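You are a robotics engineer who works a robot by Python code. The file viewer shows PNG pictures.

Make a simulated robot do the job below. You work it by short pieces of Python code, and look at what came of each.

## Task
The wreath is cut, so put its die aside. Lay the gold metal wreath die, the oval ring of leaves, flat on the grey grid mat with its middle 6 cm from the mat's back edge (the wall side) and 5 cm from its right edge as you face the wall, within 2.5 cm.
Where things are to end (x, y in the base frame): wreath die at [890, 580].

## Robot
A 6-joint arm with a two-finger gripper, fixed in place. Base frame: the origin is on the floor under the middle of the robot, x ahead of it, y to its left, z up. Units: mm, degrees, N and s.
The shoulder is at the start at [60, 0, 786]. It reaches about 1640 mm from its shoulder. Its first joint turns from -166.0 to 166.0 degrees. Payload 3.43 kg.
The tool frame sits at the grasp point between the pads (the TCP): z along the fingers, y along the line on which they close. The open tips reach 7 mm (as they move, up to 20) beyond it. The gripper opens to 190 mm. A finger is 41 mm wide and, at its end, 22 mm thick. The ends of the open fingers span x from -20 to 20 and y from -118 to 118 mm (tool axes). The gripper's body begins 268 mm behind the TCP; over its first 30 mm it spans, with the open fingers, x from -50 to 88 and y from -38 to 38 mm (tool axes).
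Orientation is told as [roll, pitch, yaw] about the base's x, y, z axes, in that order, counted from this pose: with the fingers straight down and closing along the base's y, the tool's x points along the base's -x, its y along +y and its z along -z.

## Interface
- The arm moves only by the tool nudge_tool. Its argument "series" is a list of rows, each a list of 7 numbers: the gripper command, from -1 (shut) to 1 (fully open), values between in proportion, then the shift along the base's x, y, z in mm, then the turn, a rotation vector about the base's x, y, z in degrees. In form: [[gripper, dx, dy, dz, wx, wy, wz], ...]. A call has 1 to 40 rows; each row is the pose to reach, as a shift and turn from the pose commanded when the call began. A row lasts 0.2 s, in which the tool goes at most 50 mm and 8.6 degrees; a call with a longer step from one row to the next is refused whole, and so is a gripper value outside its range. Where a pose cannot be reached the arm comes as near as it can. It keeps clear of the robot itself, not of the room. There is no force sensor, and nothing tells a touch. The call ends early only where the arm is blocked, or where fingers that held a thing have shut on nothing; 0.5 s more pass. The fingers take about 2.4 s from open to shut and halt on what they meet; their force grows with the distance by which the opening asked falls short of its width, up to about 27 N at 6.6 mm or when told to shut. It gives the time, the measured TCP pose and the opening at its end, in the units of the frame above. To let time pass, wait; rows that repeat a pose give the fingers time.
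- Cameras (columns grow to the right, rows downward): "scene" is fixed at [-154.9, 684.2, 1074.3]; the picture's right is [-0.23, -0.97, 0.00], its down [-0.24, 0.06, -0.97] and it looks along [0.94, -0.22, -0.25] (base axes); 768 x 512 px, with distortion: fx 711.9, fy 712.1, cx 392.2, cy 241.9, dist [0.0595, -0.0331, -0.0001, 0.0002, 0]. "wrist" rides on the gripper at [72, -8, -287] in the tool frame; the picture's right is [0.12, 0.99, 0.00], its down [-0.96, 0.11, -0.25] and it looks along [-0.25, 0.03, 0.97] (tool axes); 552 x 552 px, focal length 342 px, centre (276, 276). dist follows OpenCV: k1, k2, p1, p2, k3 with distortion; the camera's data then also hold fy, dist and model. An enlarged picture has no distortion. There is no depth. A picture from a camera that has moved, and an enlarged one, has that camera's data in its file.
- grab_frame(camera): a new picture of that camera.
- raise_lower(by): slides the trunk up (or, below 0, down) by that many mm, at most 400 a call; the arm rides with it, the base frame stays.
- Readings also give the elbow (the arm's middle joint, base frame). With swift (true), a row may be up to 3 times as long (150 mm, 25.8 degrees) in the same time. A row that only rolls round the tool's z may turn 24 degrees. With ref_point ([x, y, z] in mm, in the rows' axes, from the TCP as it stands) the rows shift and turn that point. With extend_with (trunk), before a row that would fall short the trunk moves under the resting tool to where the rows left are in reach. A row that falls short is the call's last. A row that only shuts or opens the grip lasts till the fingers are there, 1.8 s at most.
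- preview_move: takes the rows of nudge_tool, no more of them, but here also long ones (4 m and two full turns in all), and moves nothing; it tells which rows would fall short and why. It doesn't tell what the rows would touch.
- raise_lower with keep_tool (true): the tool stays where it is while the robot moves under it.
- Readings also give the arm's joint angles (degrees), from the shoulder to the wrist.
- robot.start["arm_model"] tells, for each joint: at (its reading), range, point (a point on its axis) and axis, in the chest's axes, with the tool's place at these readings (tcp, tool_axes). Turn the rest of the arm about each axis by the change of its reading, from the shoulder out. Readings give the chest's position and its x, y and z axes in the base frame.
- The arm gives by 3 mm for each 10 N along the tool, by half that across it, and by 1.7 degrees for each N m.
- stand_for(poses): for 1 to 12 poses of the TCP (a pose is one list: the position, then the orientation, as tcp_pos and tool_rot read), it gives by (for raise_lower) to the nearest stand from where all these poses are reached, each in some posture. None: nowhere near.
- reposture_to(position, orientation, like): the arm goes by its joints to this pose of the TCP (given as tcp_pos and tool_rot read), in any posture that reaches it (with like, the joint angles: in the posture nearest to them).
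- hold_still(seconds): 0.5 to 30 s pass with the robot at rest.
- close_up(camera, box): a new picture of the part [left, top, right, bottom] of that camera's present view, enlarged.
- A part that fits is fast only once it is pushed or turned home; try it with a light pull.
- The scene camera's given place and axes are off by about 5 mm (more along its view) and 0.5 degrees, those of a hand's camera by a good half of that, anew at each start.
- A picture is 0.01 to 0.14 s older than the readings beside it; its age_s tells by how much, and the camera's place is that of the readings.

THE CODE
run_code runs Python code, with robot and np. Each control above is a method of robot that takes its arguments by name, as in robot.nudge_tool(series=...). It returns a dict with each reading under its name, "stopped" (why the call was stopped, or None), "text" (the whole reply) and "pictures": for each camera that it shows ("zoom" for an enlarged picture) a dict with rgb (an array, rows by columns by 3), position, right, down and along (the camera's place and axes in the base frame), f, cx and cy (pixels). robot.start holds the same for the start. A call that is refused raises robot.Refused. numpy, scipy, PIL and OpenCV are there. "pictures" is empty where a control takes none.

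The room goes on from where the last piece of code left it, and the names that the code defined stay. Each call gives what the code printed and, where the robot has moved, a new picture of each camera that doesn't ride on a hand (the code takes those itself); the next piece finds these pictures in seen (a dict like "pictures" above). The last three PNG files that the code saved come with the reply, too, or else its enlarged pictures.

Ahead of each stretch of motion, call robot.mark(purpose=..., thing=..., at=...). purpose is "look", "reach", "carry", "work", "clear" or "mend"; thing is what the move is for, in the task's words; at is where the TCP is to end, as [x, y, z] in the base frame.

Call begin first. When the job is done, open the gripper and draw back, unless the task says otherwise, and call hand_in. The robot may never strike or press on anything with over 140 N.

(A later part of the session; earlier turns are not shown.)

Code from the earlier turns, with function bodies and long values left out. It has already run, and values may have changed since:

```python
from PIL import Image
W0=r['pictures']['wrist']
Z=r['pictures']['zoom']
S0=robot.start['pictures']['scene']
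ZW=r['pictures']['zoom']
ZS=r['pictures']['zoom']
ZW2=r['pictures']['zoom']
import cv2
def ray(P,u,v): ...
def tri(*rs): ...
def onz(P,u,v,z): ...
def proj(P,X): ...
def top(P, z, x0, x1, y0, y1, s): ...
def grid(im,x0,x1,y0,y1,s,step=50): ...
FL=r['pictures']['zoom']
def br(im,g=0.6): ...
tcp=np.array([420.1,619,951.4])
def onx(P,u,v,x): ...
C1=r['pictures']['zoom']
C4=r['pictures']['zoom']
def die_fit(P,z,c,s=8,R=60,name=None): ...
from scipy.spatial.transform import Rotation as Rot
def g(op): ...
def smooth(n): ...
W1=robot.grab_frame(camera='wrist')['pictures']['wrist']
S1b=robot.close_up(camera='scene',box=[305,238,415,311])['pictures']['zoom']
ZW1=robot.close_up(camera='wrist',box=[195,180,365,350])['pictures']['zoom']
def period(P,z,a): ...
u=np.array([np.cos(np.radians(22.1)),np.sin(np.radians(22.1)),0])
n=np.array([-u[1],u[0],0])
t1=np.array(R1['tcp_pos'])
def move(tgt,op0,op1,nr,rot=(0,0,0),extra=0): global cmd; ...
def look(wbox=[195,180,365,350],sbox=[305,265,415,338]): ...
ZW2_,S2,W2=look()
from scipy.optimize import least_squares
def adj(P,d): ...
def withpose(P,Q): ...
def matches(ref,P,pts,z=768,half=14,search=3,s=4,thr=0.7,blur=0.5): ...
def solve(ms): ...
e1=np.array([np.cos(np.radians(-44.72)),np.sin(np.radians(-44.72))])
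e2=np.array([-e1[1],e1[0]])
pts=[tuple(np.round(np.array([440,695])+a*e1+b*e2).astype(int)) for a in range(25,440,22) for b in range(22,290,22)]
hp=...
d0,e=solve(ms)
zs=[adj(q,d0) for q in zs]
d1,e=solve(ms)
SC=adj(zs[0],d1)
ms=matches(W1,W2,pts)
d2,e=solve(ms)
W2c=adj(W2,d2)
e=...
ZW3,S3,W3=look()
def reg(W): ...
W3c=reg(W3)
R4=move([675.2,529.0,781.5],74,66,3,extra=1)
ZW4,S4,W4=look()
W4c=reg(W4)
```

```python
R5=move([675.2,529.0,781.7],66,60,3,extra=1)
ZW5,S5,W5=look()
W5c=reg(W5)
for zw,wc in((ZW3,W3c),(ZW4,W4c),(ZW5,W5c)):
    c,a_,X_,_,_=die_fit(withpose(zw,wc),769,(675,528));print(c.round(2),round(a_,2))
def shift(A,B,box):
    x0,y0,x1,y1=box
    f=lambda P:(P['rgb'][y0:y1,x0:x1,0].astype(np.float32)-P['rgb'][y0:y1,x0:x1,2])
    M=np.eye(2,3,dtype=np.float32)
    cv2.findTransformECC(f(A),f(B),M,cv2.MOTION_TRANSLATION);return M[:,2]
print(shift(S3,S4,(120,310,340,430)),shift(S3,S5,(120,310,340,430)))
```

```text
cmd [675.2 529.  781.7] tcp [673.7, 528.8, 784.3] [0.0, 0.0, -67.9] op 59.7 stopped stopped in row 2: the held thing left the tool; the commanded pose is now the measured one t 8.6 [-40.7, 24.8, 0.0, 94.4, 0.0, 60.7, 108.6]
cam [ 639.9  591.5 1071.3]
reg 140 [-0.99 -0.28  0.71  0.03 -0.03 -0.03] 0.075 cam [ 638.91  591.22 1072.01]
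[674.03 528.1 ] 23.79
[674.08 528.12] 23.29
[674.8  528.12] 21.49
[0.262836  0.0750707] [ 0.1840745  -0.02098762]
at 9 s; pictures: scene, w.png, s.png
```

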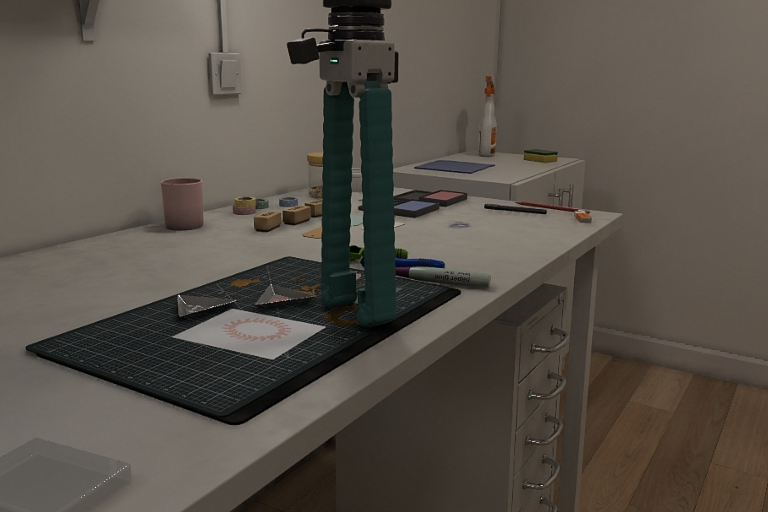

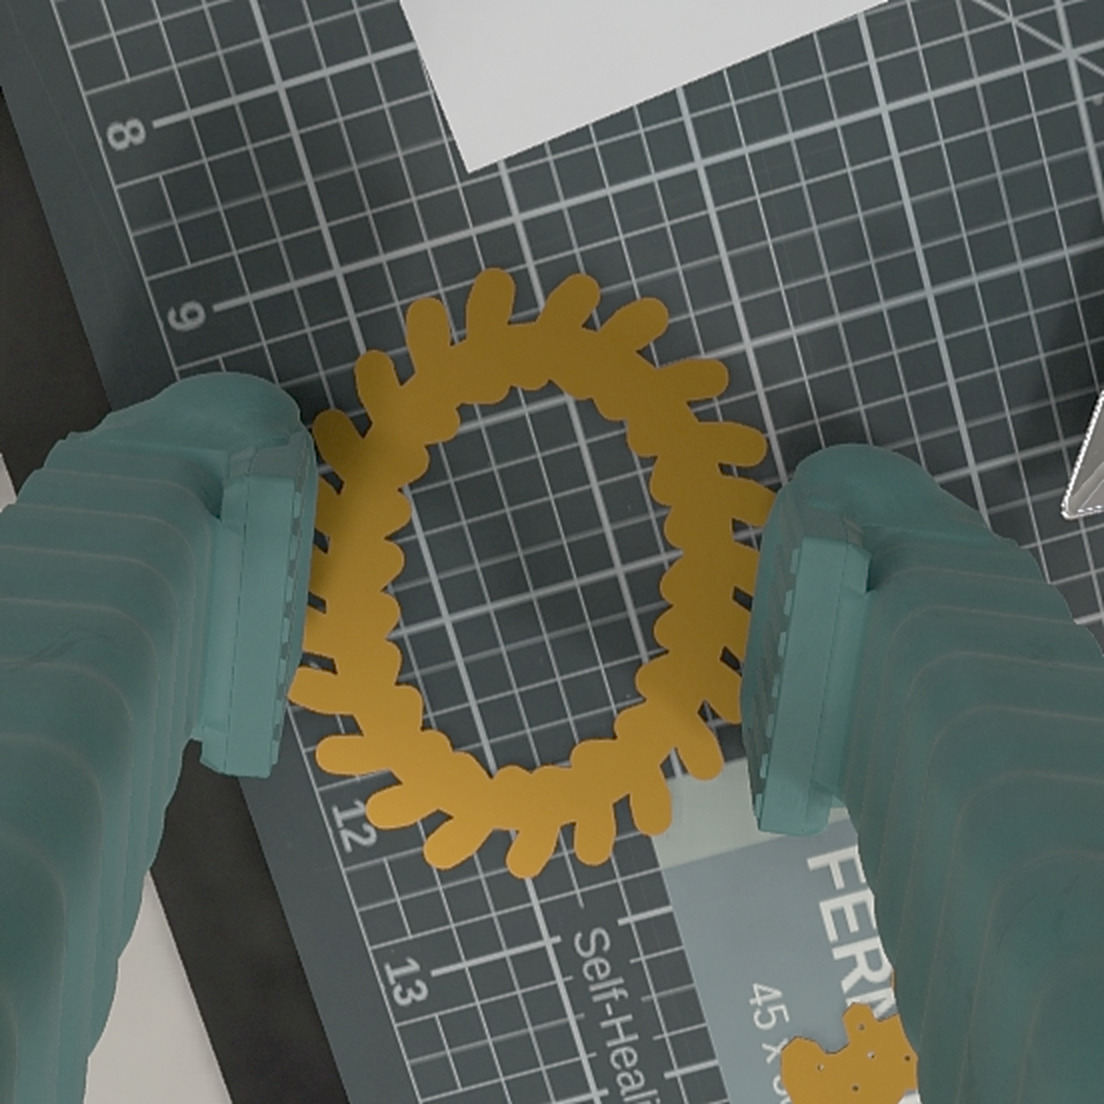

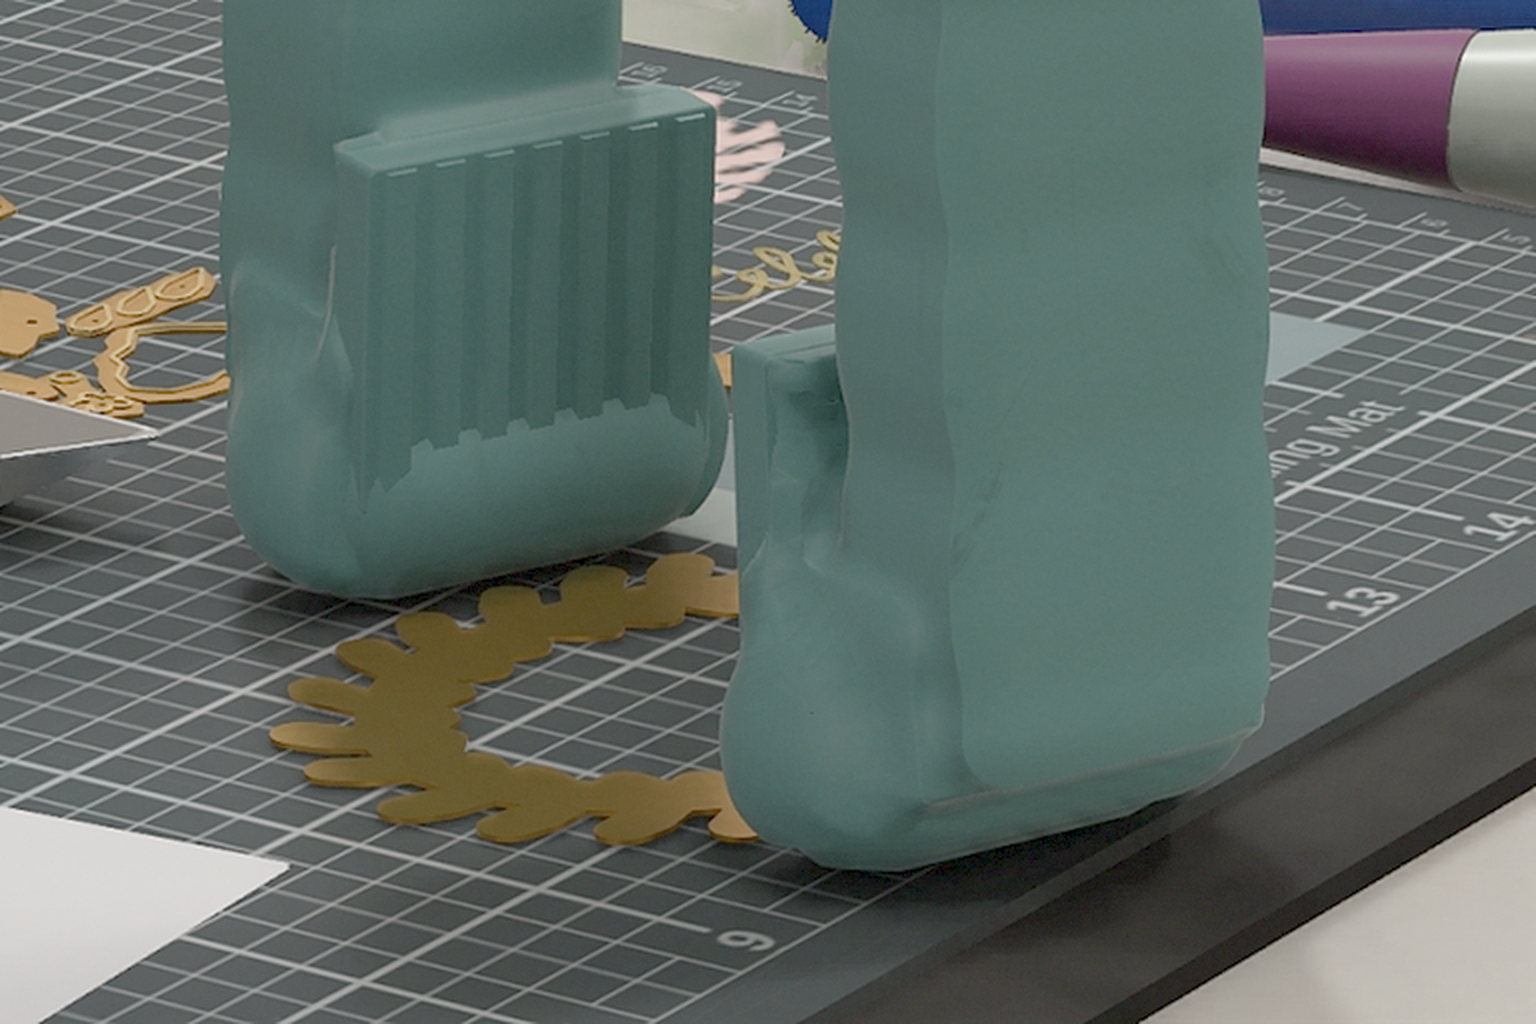

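```python
def edge(P,box,mode):
    x0,y0,x1,y1=box;im=P['rgb'][y0:y1,x0:x1].astype(np.float32)
    if mode=='die':
        c=(im[...,0]-im[...,2])/(im[...,0]+im[...,2]+5)
        d=im[...,0]-im[...,2]; m=cv2.erode((c>0.3).astype(np.uint8),np.ones((3,3))).astype(np.float32)
        loc=cv2.GaussianBlur(d*m,(0,0),4)/(cv2.GaussianBlur(m,(0,0),4)+1e-6)
        return np.clip(d/np.maximum(loc,15),0.1,0.9).astype(np.float32)
    gr=np.log(im.mean(-1)+5);return gr-cv2.GaussianBlur(gr,(0,0),4)
def sh(A,B,box,mode):
    M=np.eye(2,3,dtype=np.float32)
    cv2.findTransformECC(edge(A,box,mode),edge(B,box,mode),M,cv2.MOTION_TRANSLATION,(3,100,1e-6));return M[:,2].round(2)
for nm,B in(('S2',S2),('S4',S4),('S5',S5)):
    print(nm,sh(S3,B,(125,315,235,420),'die'),sh(S3,B,(230,370,345,430),'die'),sh(S3,B,(150,440,330,500),'mat'))
for nm,B in(('W2',ZW2_),('W4',ZW4),('W5',ZW5)):
    print(nm,sh(ZW3,B,(195,120,345,210),'die'),sh(ZW3,B,(190,365,340,450),'die'),'mat',sh(ZW3,B,(215,215,320,355),'mat'))
for nm,zw,wc in(('2',ZW2_,W2c),('3',ZW3,W3c),('4',ZW4,W4c),('5',ZW5,W5c)):
    P=withpose(zw,wc);o=[]
    for sg in(-1,1):
        us=np.arange(24,46,0.02)*sg;prof=0
        for nn in np.arange(-6,6,0.5):
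            uv=proj(P,np.array([674.05,528.1,778])+us[:,None]*u+nn*n).astype(np.float32)
            c=cv2.remap(P['rgb'].astype(np.float32),uv[None,:,0],uv[None,:,1],cv2.INTER_LINEAR)[0]
            prof=prof+(((c[:,1]-c[:,0])/(c[:,1]+c[:,0]+1))>0.15)
        o.append(us[np.argmax(prof>14)])
    print(nm,np.round(o,2),round(o[1]-o[0],2),round(sum(o)/2,2))
c,a_,X_,_,_=die_fit(withpose(ZW3,W3c),769,(675,528));p=(X_-[674.05,528.1])@u[:2];print(p.min(),p.max())
Q=robot.close_up(camera='scene',box=[318,292,366,324])['pictures']['zoom']
Image.fromarray(br(Q['rgb'],0.45)).resize((1536,1024),Image.LANCZOS).save('s.png')
print(R4['text']);print(R5['text'])
```

```text
S2 [-0.07 -0.11] [-0.1  -0.17] [-0.   -0.13]
S4 [0.34 0.08] [0.31 0.11] [0.21 0.05]
S5 [ 0.31 -0.03] [0.2  0.01] [ 0.18 -0.08]
W2 [-0.1  0.5] [-0.23 -0.43] mat [-0.18  0.04]
W4 [ 1.71 -0.44] [ 1.55 -0.57] mat [ 1.67 -0.49]
W5 [ 0.01 -0.22] [-0.07 -0.61] mat [ 0.06 -0.42]
2 [-39.54  41.22] 80.76 0.84
3 [-36.36  37.92] 74.28 0.78
4 [-34.04  33.98] 68.02 -0.03
5 [-30.12  30.98] 61.1 0.43
-35.221112867192936 35.66178354494454
time: 6.7
tcp_pos: [675.2, 528.0, 784.7]
tool_rot: [0.0, 0.0, -67.9]
opening: 66.9
joint angles: [-40.6, 24.8, 0.0, 94.5, 0.0, 60.7, 108.5]
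elbow: [317.0, 220.0, 1409.0]
joints allow a turn about the tool's z of: [60.0, -280.0]
trunk travel left (down, up): [-161.0, 79.0]
chest position: [0.1, 0.2, 786.6]
chest axes: [[1.0, 0.0001, 0.0001], [-0.0001, 1.0, -0.0002], [-0.0001, 0.0002, 1.0]]
time: 8.6
tcp_pos: [673.7, 528.8, 784.3]
tool_rot: [0.0, 0.0, -67.9]
opening: 59.7
joint angles: [-40.7, 24.8, 0.0, 94.4, 0.0, 60.7, 108.6]
elbow: [314.7, 221.3, 1408.4]
joints allow a turn about the tool's z of: [60.0, -280.0]
trunk travel left (down, up): [-161.0, 79.0]
chest position: [0.2, 0.2, 786.4]
chest axes: [[1.0, 0.0, -0.0001], [0.0, 1.0, -0.0002], [0.0001, 0.0002, 1.0]]
stopped in row 2: the held thing left the tool; the commanded pose is now the measured one
at 9 s; pictures: s.png
```

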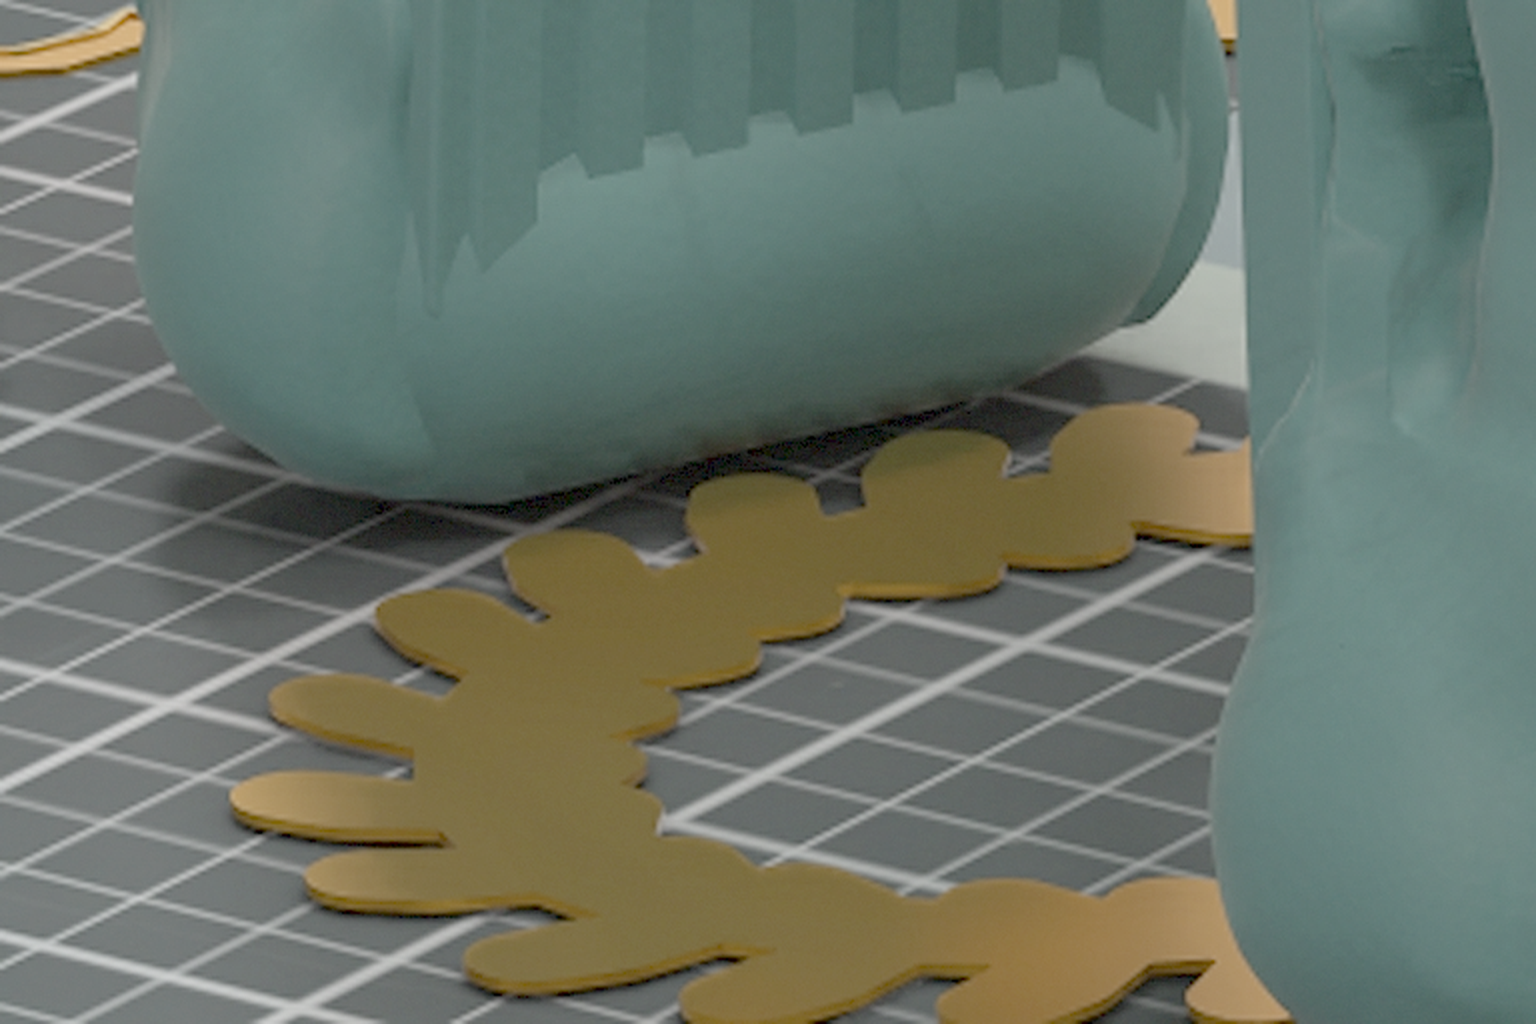

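```python
cmd=np.array([674.8,528.6,784.0])
R6=move([674.6,528.5,782.7],60,54,3,extra=1)
ZW6,S6,W6=look()
W6c=reg(W6)
def fing(zw,wc,c=(674.05,528.1),z=778):
    P=withpose(zw,wc);o=[]
    for sg in(-1,1):
        us=np.arange(2,46,0.02)*sg;prof=0
        for nn in np.arange(-6,6,0.5):
            uv=proj(P,np.array([*c,z])+us[:,None]*u+nn*n).astype(np.float32)
            cc=cv2.remap(P['rgb'].astype(np.float32),uv[None,:,0],uv[None,:,1],cv2.INTER_LINEAR)[0]
            prof=prof+(((cc[:,1]-cc[:,0])/(cc[:,1]+cc[:,0]+1))>0.15)
        o.append(us[np.argmax(prof>20)])
    print('fingers',np.round(o,2),round(o[1]-o[0],2),round(sum(o)/2,2))
fing(ZW6,W6c)
B=S6;print(sh(S3,B,(125,315,235,420),'die'),sh(S3,B,(150,440,330,500),'mat'))
Q=robot.close_up(camera='scene',box=[318,292,366,324])['pictures']['zoom']
Image.fromarray(br(Q['rgb'],0.45)).resize((1536,1024),Image.LANCZOS).save('q.png')
```

```text
cmd [674.6 528.5 782.7] tcp [673.4, 528.4, 784.8] [0.4, -0.1, -67.9] op 53.8 stopped None t 10.2 [-40.8, 24.6, 0.0, 94.8, -0.2, 60.2, 108.8]
cam [ 637.6  592.  1072. ]
reg 137 [-1.2  -1.7   0.25  0.03 -0.04 -0.12] 0.081 cam [ 636.4   590.3  1072.25]
fingers [-27.44  27.64] 55.08 0.1
[-4.82 -5.08] [0.14 0.04]
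at 10 s; pictures: scene, w.png, s.png, q.png
```

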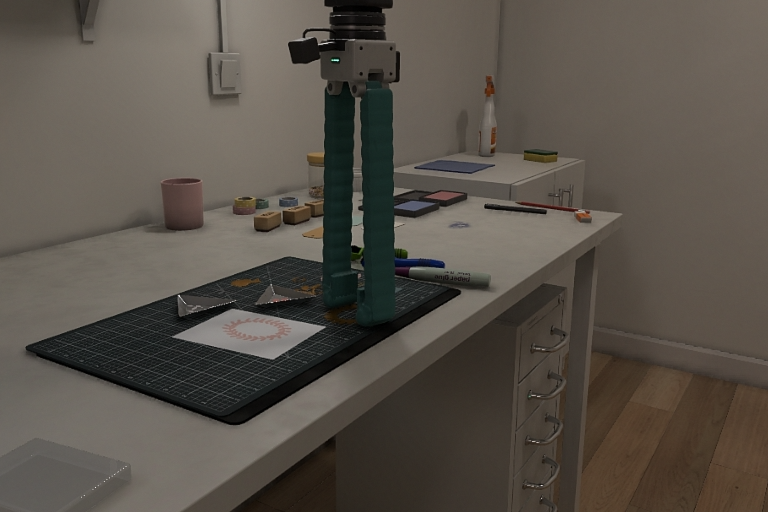

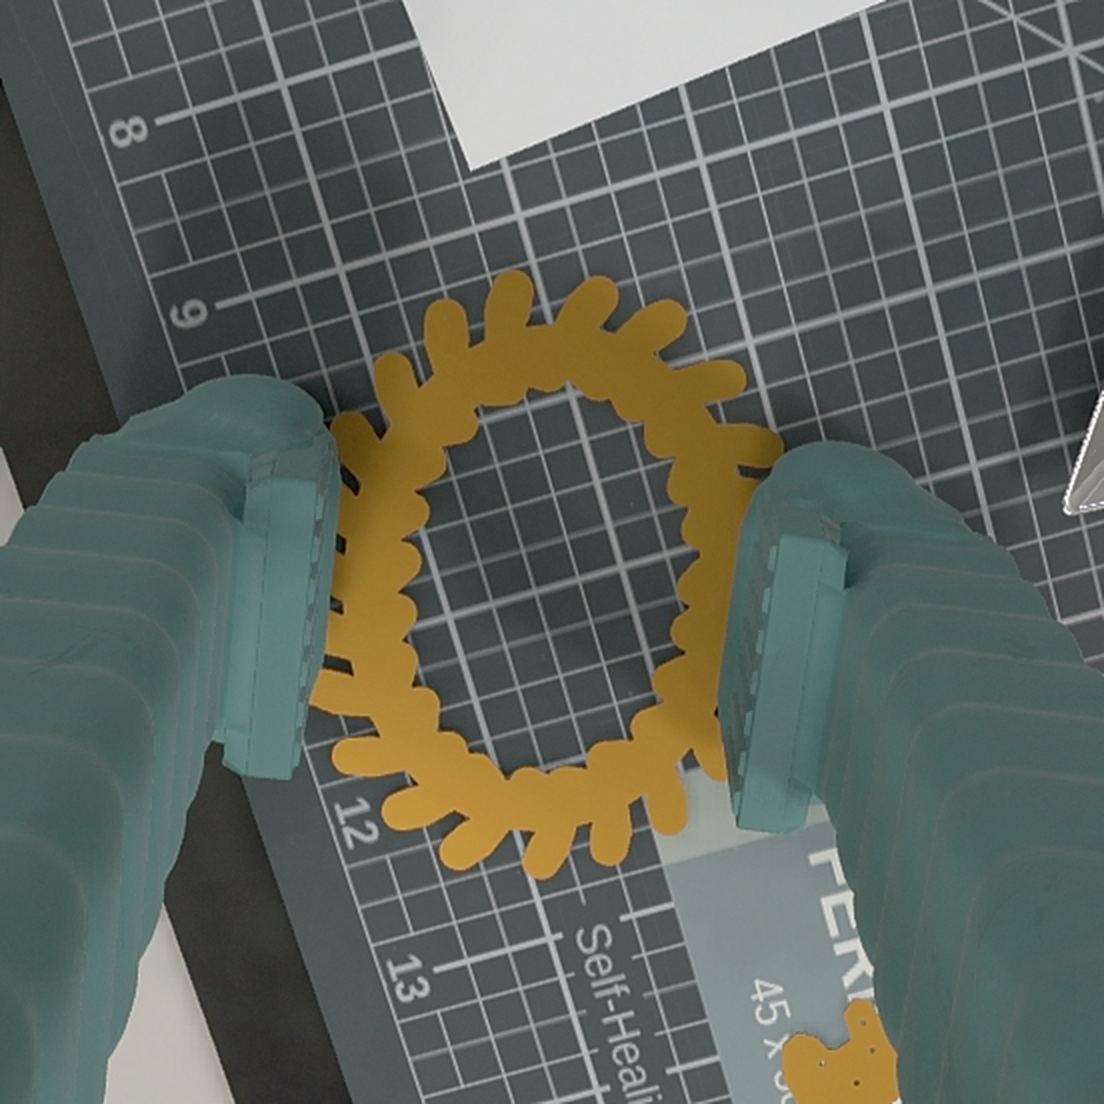

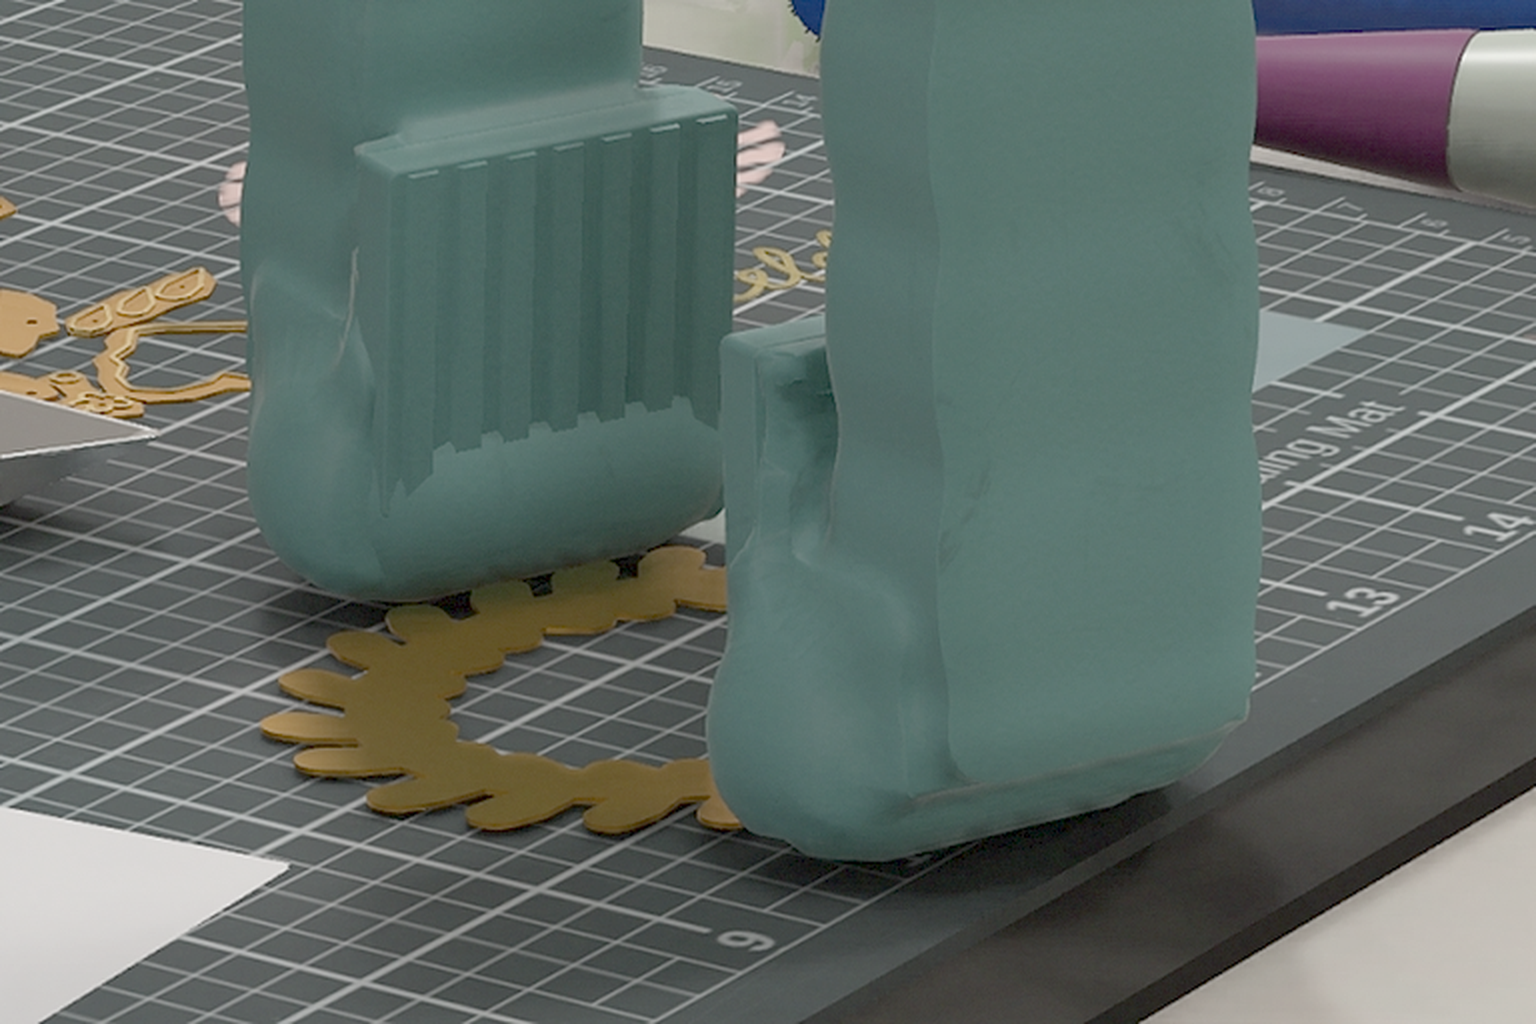

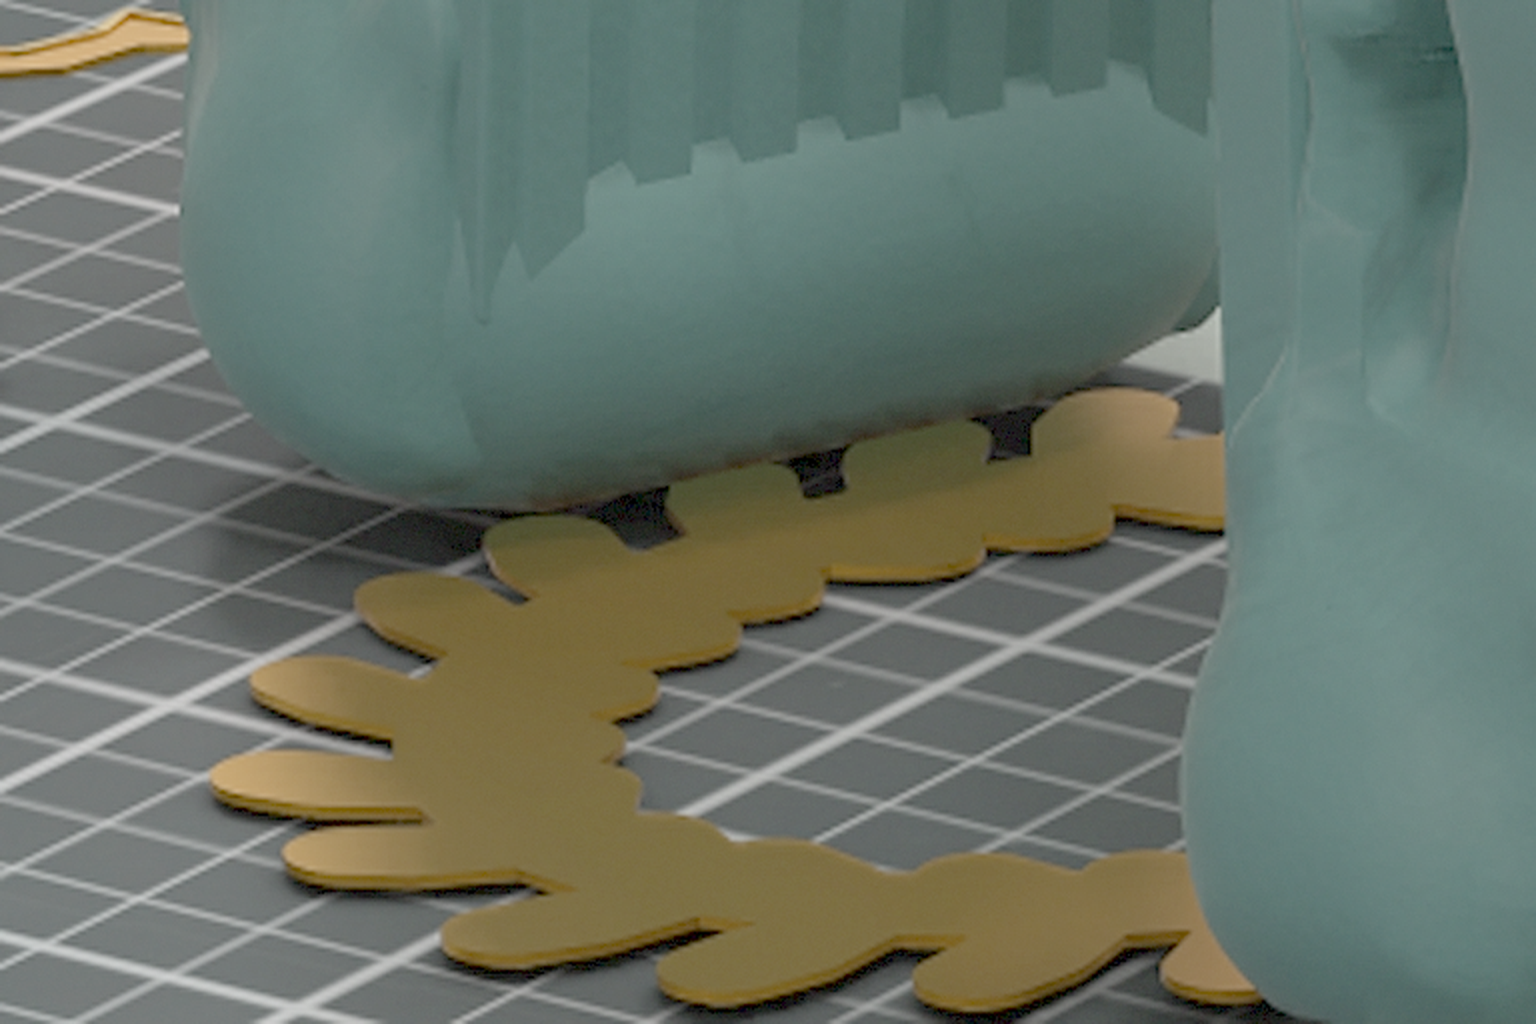

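```python
def diemask(P):
    im=P['rgb'].astype(np.float32)
    c=(im[...,0]-im[...,2])/(im[...,0]+im[...,2]+5)
    d=im[...,0]-im[...,2]; m=cv2.erode((c>0.3).astype(np.uint8),np.ones((3,3))).astype(np.float32)
    loc=cv2.GaussianBlur(d*m,(0,0),3)/(cv2.GaussianBlur(m,(0,0),3)+1e-6)
    return np.clip(d/np.maximum(loc,15),0,1).astype(np.float32)
P3=withpose(ZW3,W3c)
m=cv2.resize(diemask(P3),None,fx=4,fy=4,interpolation=cv2.INTER_CUBIC)>0.5
cs,_=cv2.findContours(m.astype(np.uint8),cv2.RETR_LIST,cv2.CHAIN_APPROX_NONE)
cs=sorted(cs,key=len)[::-1][:2]
OUT=np.array([onz(P3,(p[0]+.5)/4-.5,(p[1]+.5)/4-.5,768.8) for c_ in cs for p in c_[::8,0]])
C0=np.array([674.05,528.1,768.8])
from scipy.ndimage import map_coordinates,distance_transform_edt
def sdf(P):
    m=cv2.resize(diemask(P),None,fx=3,fy=3,interpolation=cv2.INTER_CUBIC)>0.5
    return cv2.GaussianBlur((distance_transform_edt(~m)-distance_transform_edt(m)).astype(np.float32)/3,(0,0),1.5)
def diepose(Ps,x0=np.zeros(6)):
    D=[sdf(P) for P in Ps]
    def f(d):
        Rm=Rot.from_rotvec(np.radians(d[3]*u+d[4]*n+d[5]*np.array([0,0,1])))
        o=[]
        for P,Dm in zip(Ps,D):
            vs=[]
            for dz in(0,-0.75):
                X=Rm.apply(OUT-C0+[0,0,dz])+C0+d[0]*u+d[1]*n+[0,0,d[2]]
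                uv=(proj(P,X)+.5)*3-.5;vs.append(map_coordinates(Dm,[uv[:,1],uv[:,0]],order=1,mode='nearest',output=float))
            o.append(np.maximum(*vs))
        return np.concatenate(o)
    x=np.array(x0,float)
    for fs in(2,0.7,0.4):
        r=least_squares(lambda y:f(y-10),x+10,loss='cauchy',f_scale=fs,diff_step=2e-3);x=r.x-10
    print('die du dn dz, rot u n z',x.round(2),np.median(abs(r.fun)).round(2));return x
diepose([P3,withpose(S3,SC)])
diepose([withpose(ZW5,W5c),withpose(S5,SC)])
diepose([withpose(ZW6,W6c),withpose(S6,SC)],[1.8,-.5,0,0,0,0])
# tool tilt from registered camera
def tool_of(Wc):
    A=np.array([Wc[k] for k in('right','down','along')]).T;A0=np.array([W2c[k] for k in('right','down','along')]).T
    Rm=A@np.linalg.inv(A0);rv=np.degrees(Rot.from_matrix(Rm).as_rotvec())
    tip=Wc['position']+Rm@(np.array([674.83,528.42,769.5])-W2c['position'])
    print('tilt about u,n,z',round(rv@u,2),round(rv@n,2),round(rv[2],2),'tip',tip.round(2))
for w in(W2c,W3c,W4c,W5c,W6c):tool_of(w)
```

```text
die du dn dz, rot u n z [ 0.02 -0.09 -0.19 -0.16  0.22  0.  ] 0.32
die du dn dz, rot u n z [ 0.   -0.09 -0.22 -0.13  0.23  0.01] 0.46
die du dn dz, rot u n z [ 2.15 -0.38  0.05 -0.15  0.74 -0.13] 0.61
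tilt about u,n,z -0.0 0.0 -0.0 tip [674.83 528.42 769.5 ]
tilt about u,n,z 0.01 -0.15 -0.0 tip [674.96 528.14 768.26]
tilt about u,n,z 0.05 -0.18 0.0 tip [674.57 527.83 768.46]
tilt about u,n,z 0.01 -0.16 0.0 tip [674.95 528.1  768.8 ]
tilt about u,n,z -0.07 -0.61 0.01 tip [674.79 527.72 769.23]
at 10 s; pictures: none, as the robot has not moved
```

```python
G=robot.close_up(camera='scene',box=[295,40,415,120])['pictures']['zoom']
Image.fromarray(br(G['rgb'],0.55)).resize((1536,1024),Image.LANCZOS).save('g.png')
Q2=robot.close_up(camera='scene',box=[350,298,398,330])['pictures']['zoom']
Image.fromarray(br(Q2['rgb'],0.42)).resize((1536,1024),Image.LANCZOS).save('q.png')
```

```text
at 10 s; pictures: g.png, q.png
```

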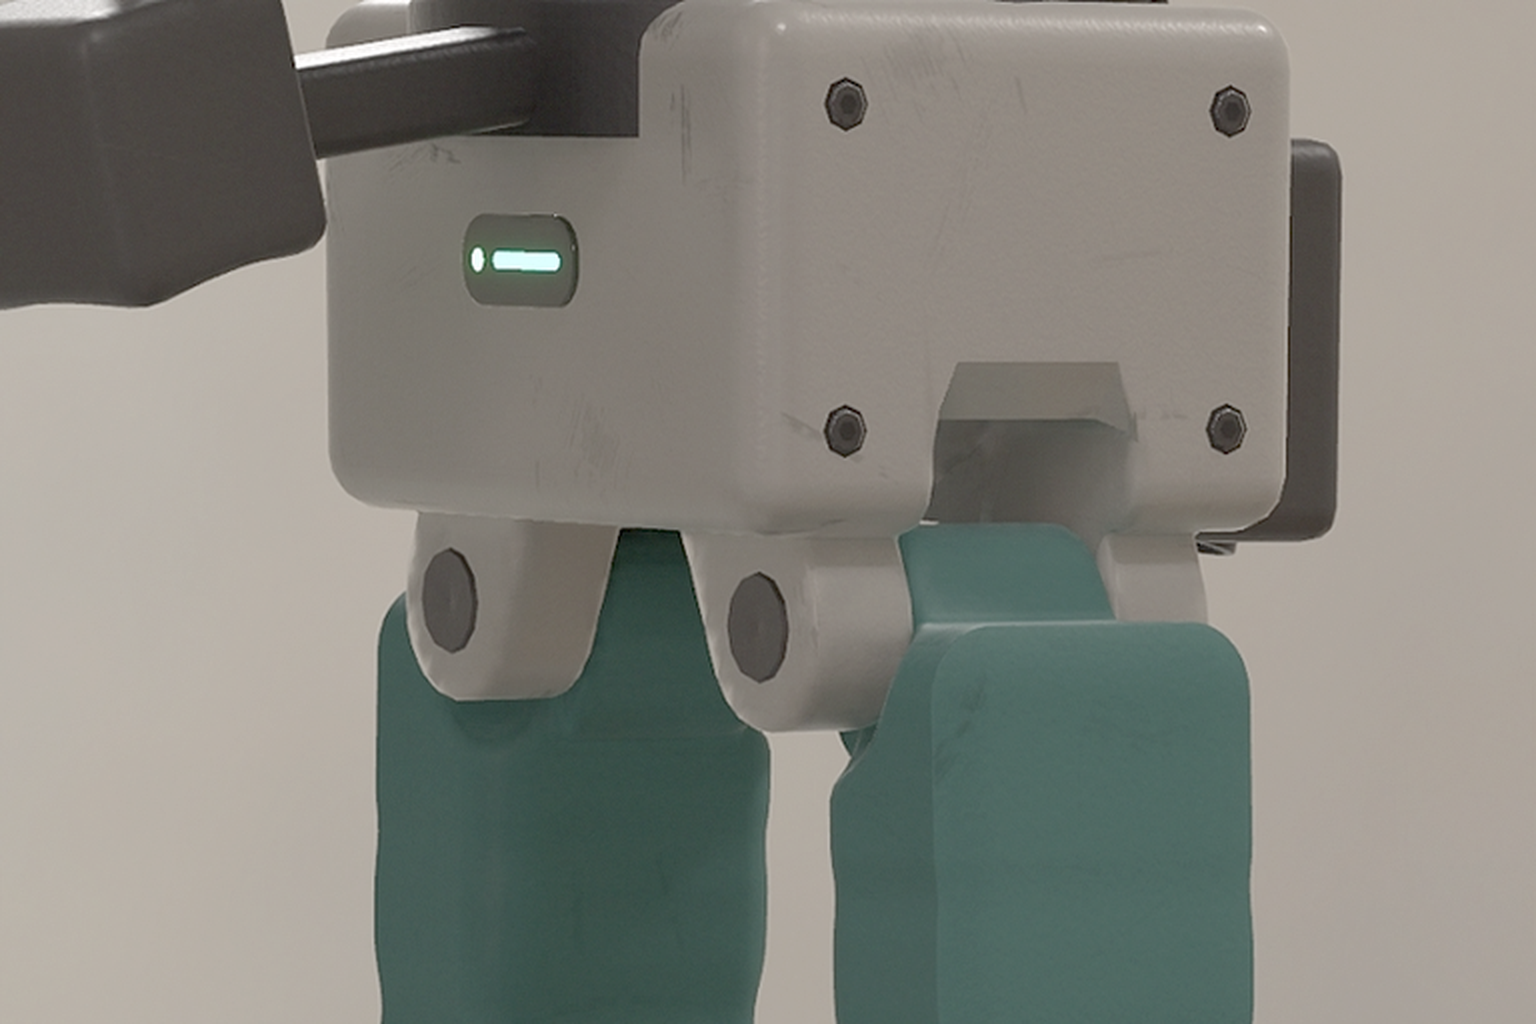

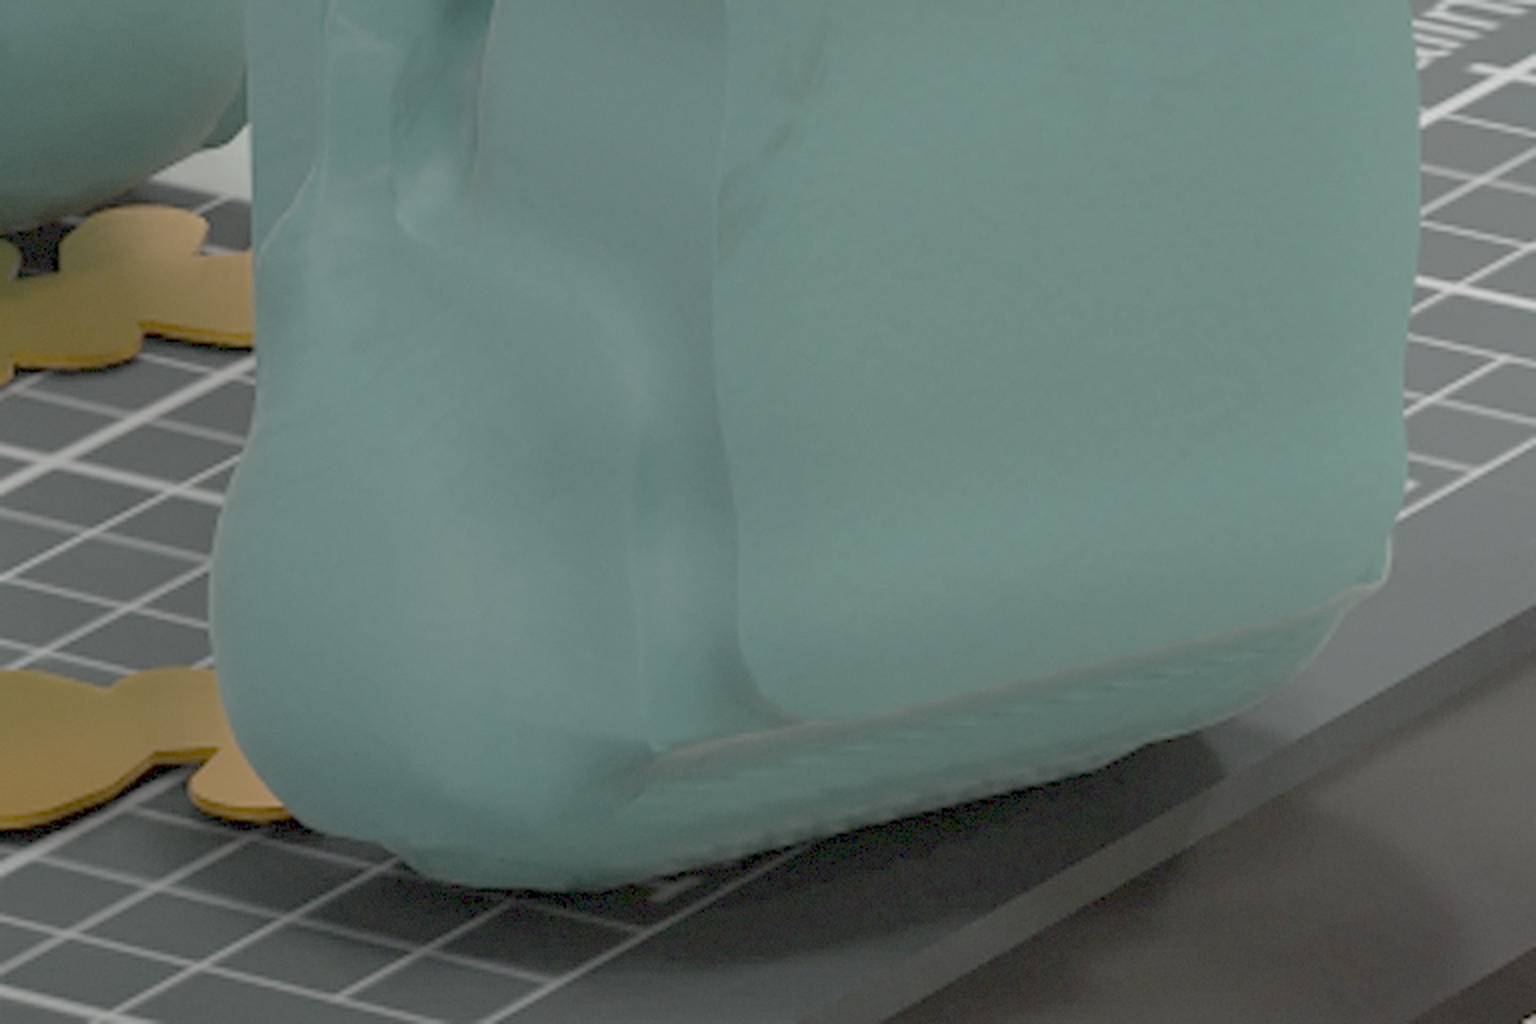

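```python
Gc=withpose(G,SC)
ctr=np.array([674.79,527.72,0])-u*275*np.radians(0.61)
def f(x):
    yp,nn,z=x
    return np.r_[proj(Gc,ctr+yp*u+nn*n+[0,0,z+yp*.0106])[0]-[450/2,600/2],proj(Gc,ctr-yp*u+nn*n+[0,0,z-yp*.0106])[0]-[758/2,627/2]]
r=least_squares(f,[20,25,1046]);print(r.x,r.fun)
a=(590,800,330,560,4)
t=grid(top(W1,768,*a),*a,step=20)
Image.fromarray(br(t,0.5)).save('t1.png')
a=(380,1020,280,920,1.7)
t=grid(top(W1,768,*a),*a,step=50)
Image.fromarray(br(t,0.6)).save('t0.png')
```

```text
[  26.45391758   23.78302614 1048.13445502] [ 0.03857082 -0.41490869 -0.03665398  0.39428944]
at 10 s; pictures: t1.png, t0.png
```

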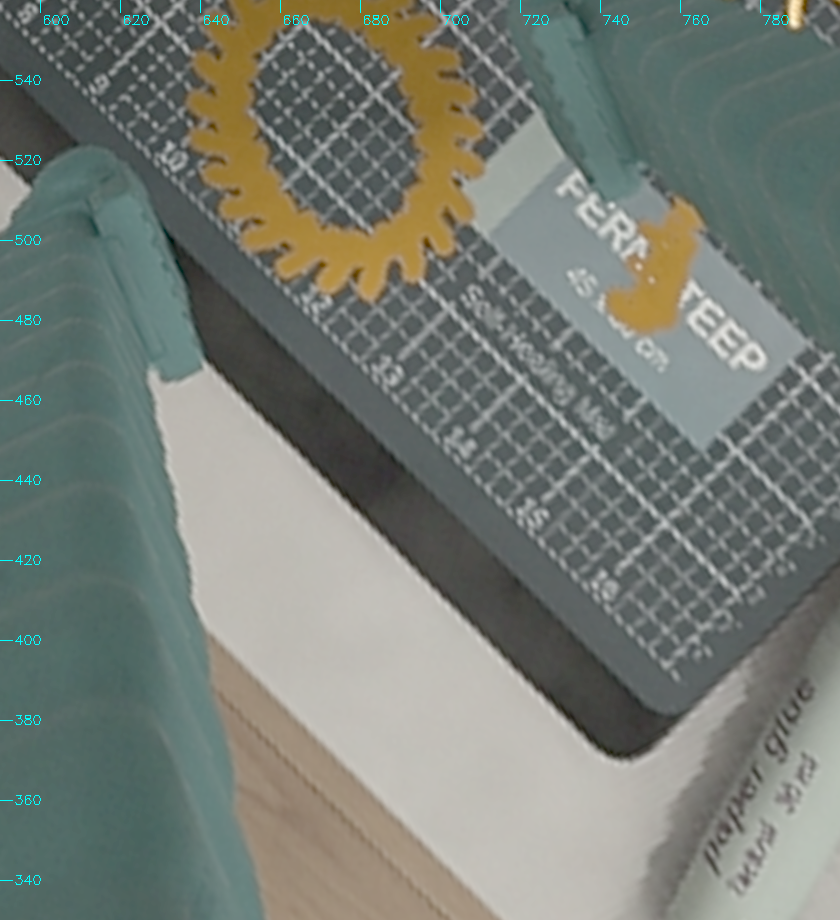

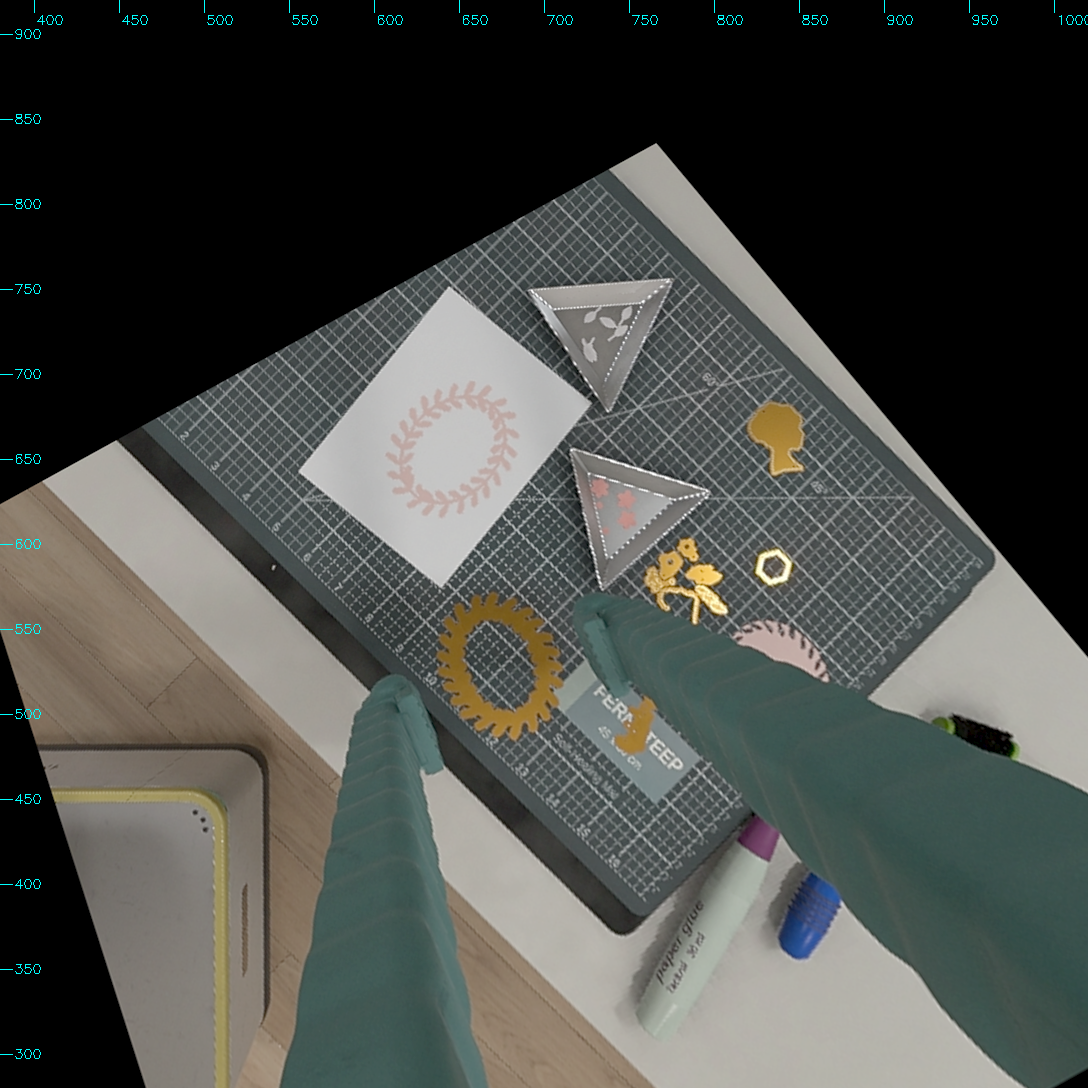

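```python
E1=np.r_[e1,0];E2=np.r_[e2,0];O=np.array([674.05,528.1,0])
def M(a,b,z): return O+a*E1+b*E2+np.array([0,0,z])
SE=withpose(robot.close_up(camera='scene',box=[390,290,480,350])['pictures']['zoom'],SC)
Image.fromarray(br(SE['rgb'],0.5)).resize((1536,1024),Image.LANCZOS).save('q.png')
WE=withpose(robot.close_up(camera='wrist',box=[60,80,220,240])['pictures']['zoom'],W6c)
WE2=withpose(robot.close_up(camera='wrist',box=[170,310,300,440])['pictures']['zoom'],W6c)
Image.fromarray(br(np.hstack([WE['rgb'],WE2['rgb']]),0.5)).save('w.png')
def prof(P,a0,a1,z,b0=-140,b1=-35):
    bs=np.arange(b0,b1,0.05);acc=0;k=0
    for a_ in np.linspace(a0,a1,30):
        uv=proj(P,O+a_*E1+bs[:,None]*E2+[0,0,z]).astype(np.float32)
        acc=acc+cv2.remap(P['rgb'].astype(np.float32),uv[None,:,0],uv[None,:,1],cv2.INTER_LINEAR)[0];k+=1
    return bs,acc/k
from scipy.signal import find_peaks
from scipy.ndimage import gaussian_filter1d as gf
def edges(P,a0,a1,z,**k):
    bs,p=prof(P,a0,a1,z,**k);l=np.log(p+8);d=np.abs(gf(l,4,axis=0,order=1)).sum(1)
    i,_=find_peaks(d,height=0.006,prominence=0.004)
    c=P['position']-O
    print('cam b,z',round(c@E2,1),round(c[2],1),[(round(float(bs[j]),2),round(float(d[j]),3)) for j in i])
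edges(WE,-80,-50,768);edges(WE2,70,95,768);edges(SE,60,85,768,b0=-160)
```

```text
cam b,z 17.7 1072.2 [(-138.85, 0.008), (-138.15, 0.009), (-137.1, 0.011), (-136.1, 0.012), (-132.95, 0.019), (-131.4, 0.045), (-129.65, 0.012), (-128.25, 0.013), (-126.55, 0.018), (-125.0, 0.023), (-120.55, 0.013), (-119.45, 0.013), (-117.95, 0.018), (-116.35, 0.019), (-113.55, 0.018), (-112.95, 0.087), (-112.45, 0.125), (-111.65, 0.112), (-107.35, 0.008), (-103.85, 0.007), (-100.35, 0.007), (-96.8, 0.007), (-93.3, 0.006), (-89.7, 0.006), (-65.9, 0.008), (-64.4, 0.407), (-63.75, 0.015), (-48.4, 0.013), (-47.8, 0.162), (-38.55, 0.014), (-37.9, 0.254), (-37.3, 0.222), (-36.25, 0.032), (-35.5, 0.019)]
cam b,z 17.7 1072.2 [(-139.35, 0.051), (-109.85, 0.021), (-107.6, 0.009), (-106.7, 0.01), (-105.7, 0.008), (-104.85, 0.008), (-95.45, 0.009), (-65.8, 0.024), (-64.6, 0.408), (-63.95, 0.014), (-48.35, 0.026), (-47.75, 0.198), (-38.45, 0.006), (-37.85, 0.256), (-37.25, 0.214), (-36.2, 0.061), (-35.5, 0.021)]
cam b,z -480.5 1080.4 [(-140.7, 0.102), (-122.75, 0.028), (-121.1, 0.02), (-74.5, 0.034), (-72.45, 0.513), (-71.85, 0.035), (-69.35, 0.008), (-68.7, 0.201), (-52.4, 0.034), (-51.05, 0.012), (-49.15, 0.008), (-48.5, 0.2), (-39.25, 0.01), (-38.6, 0.212), (-37.95, 0.177), (-36.95, 0.055), (-36.3, 0.01), (-35.8, 0.022), (-35.25, 0.014)]
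at 10 s; pictures: q.png, w.png
```

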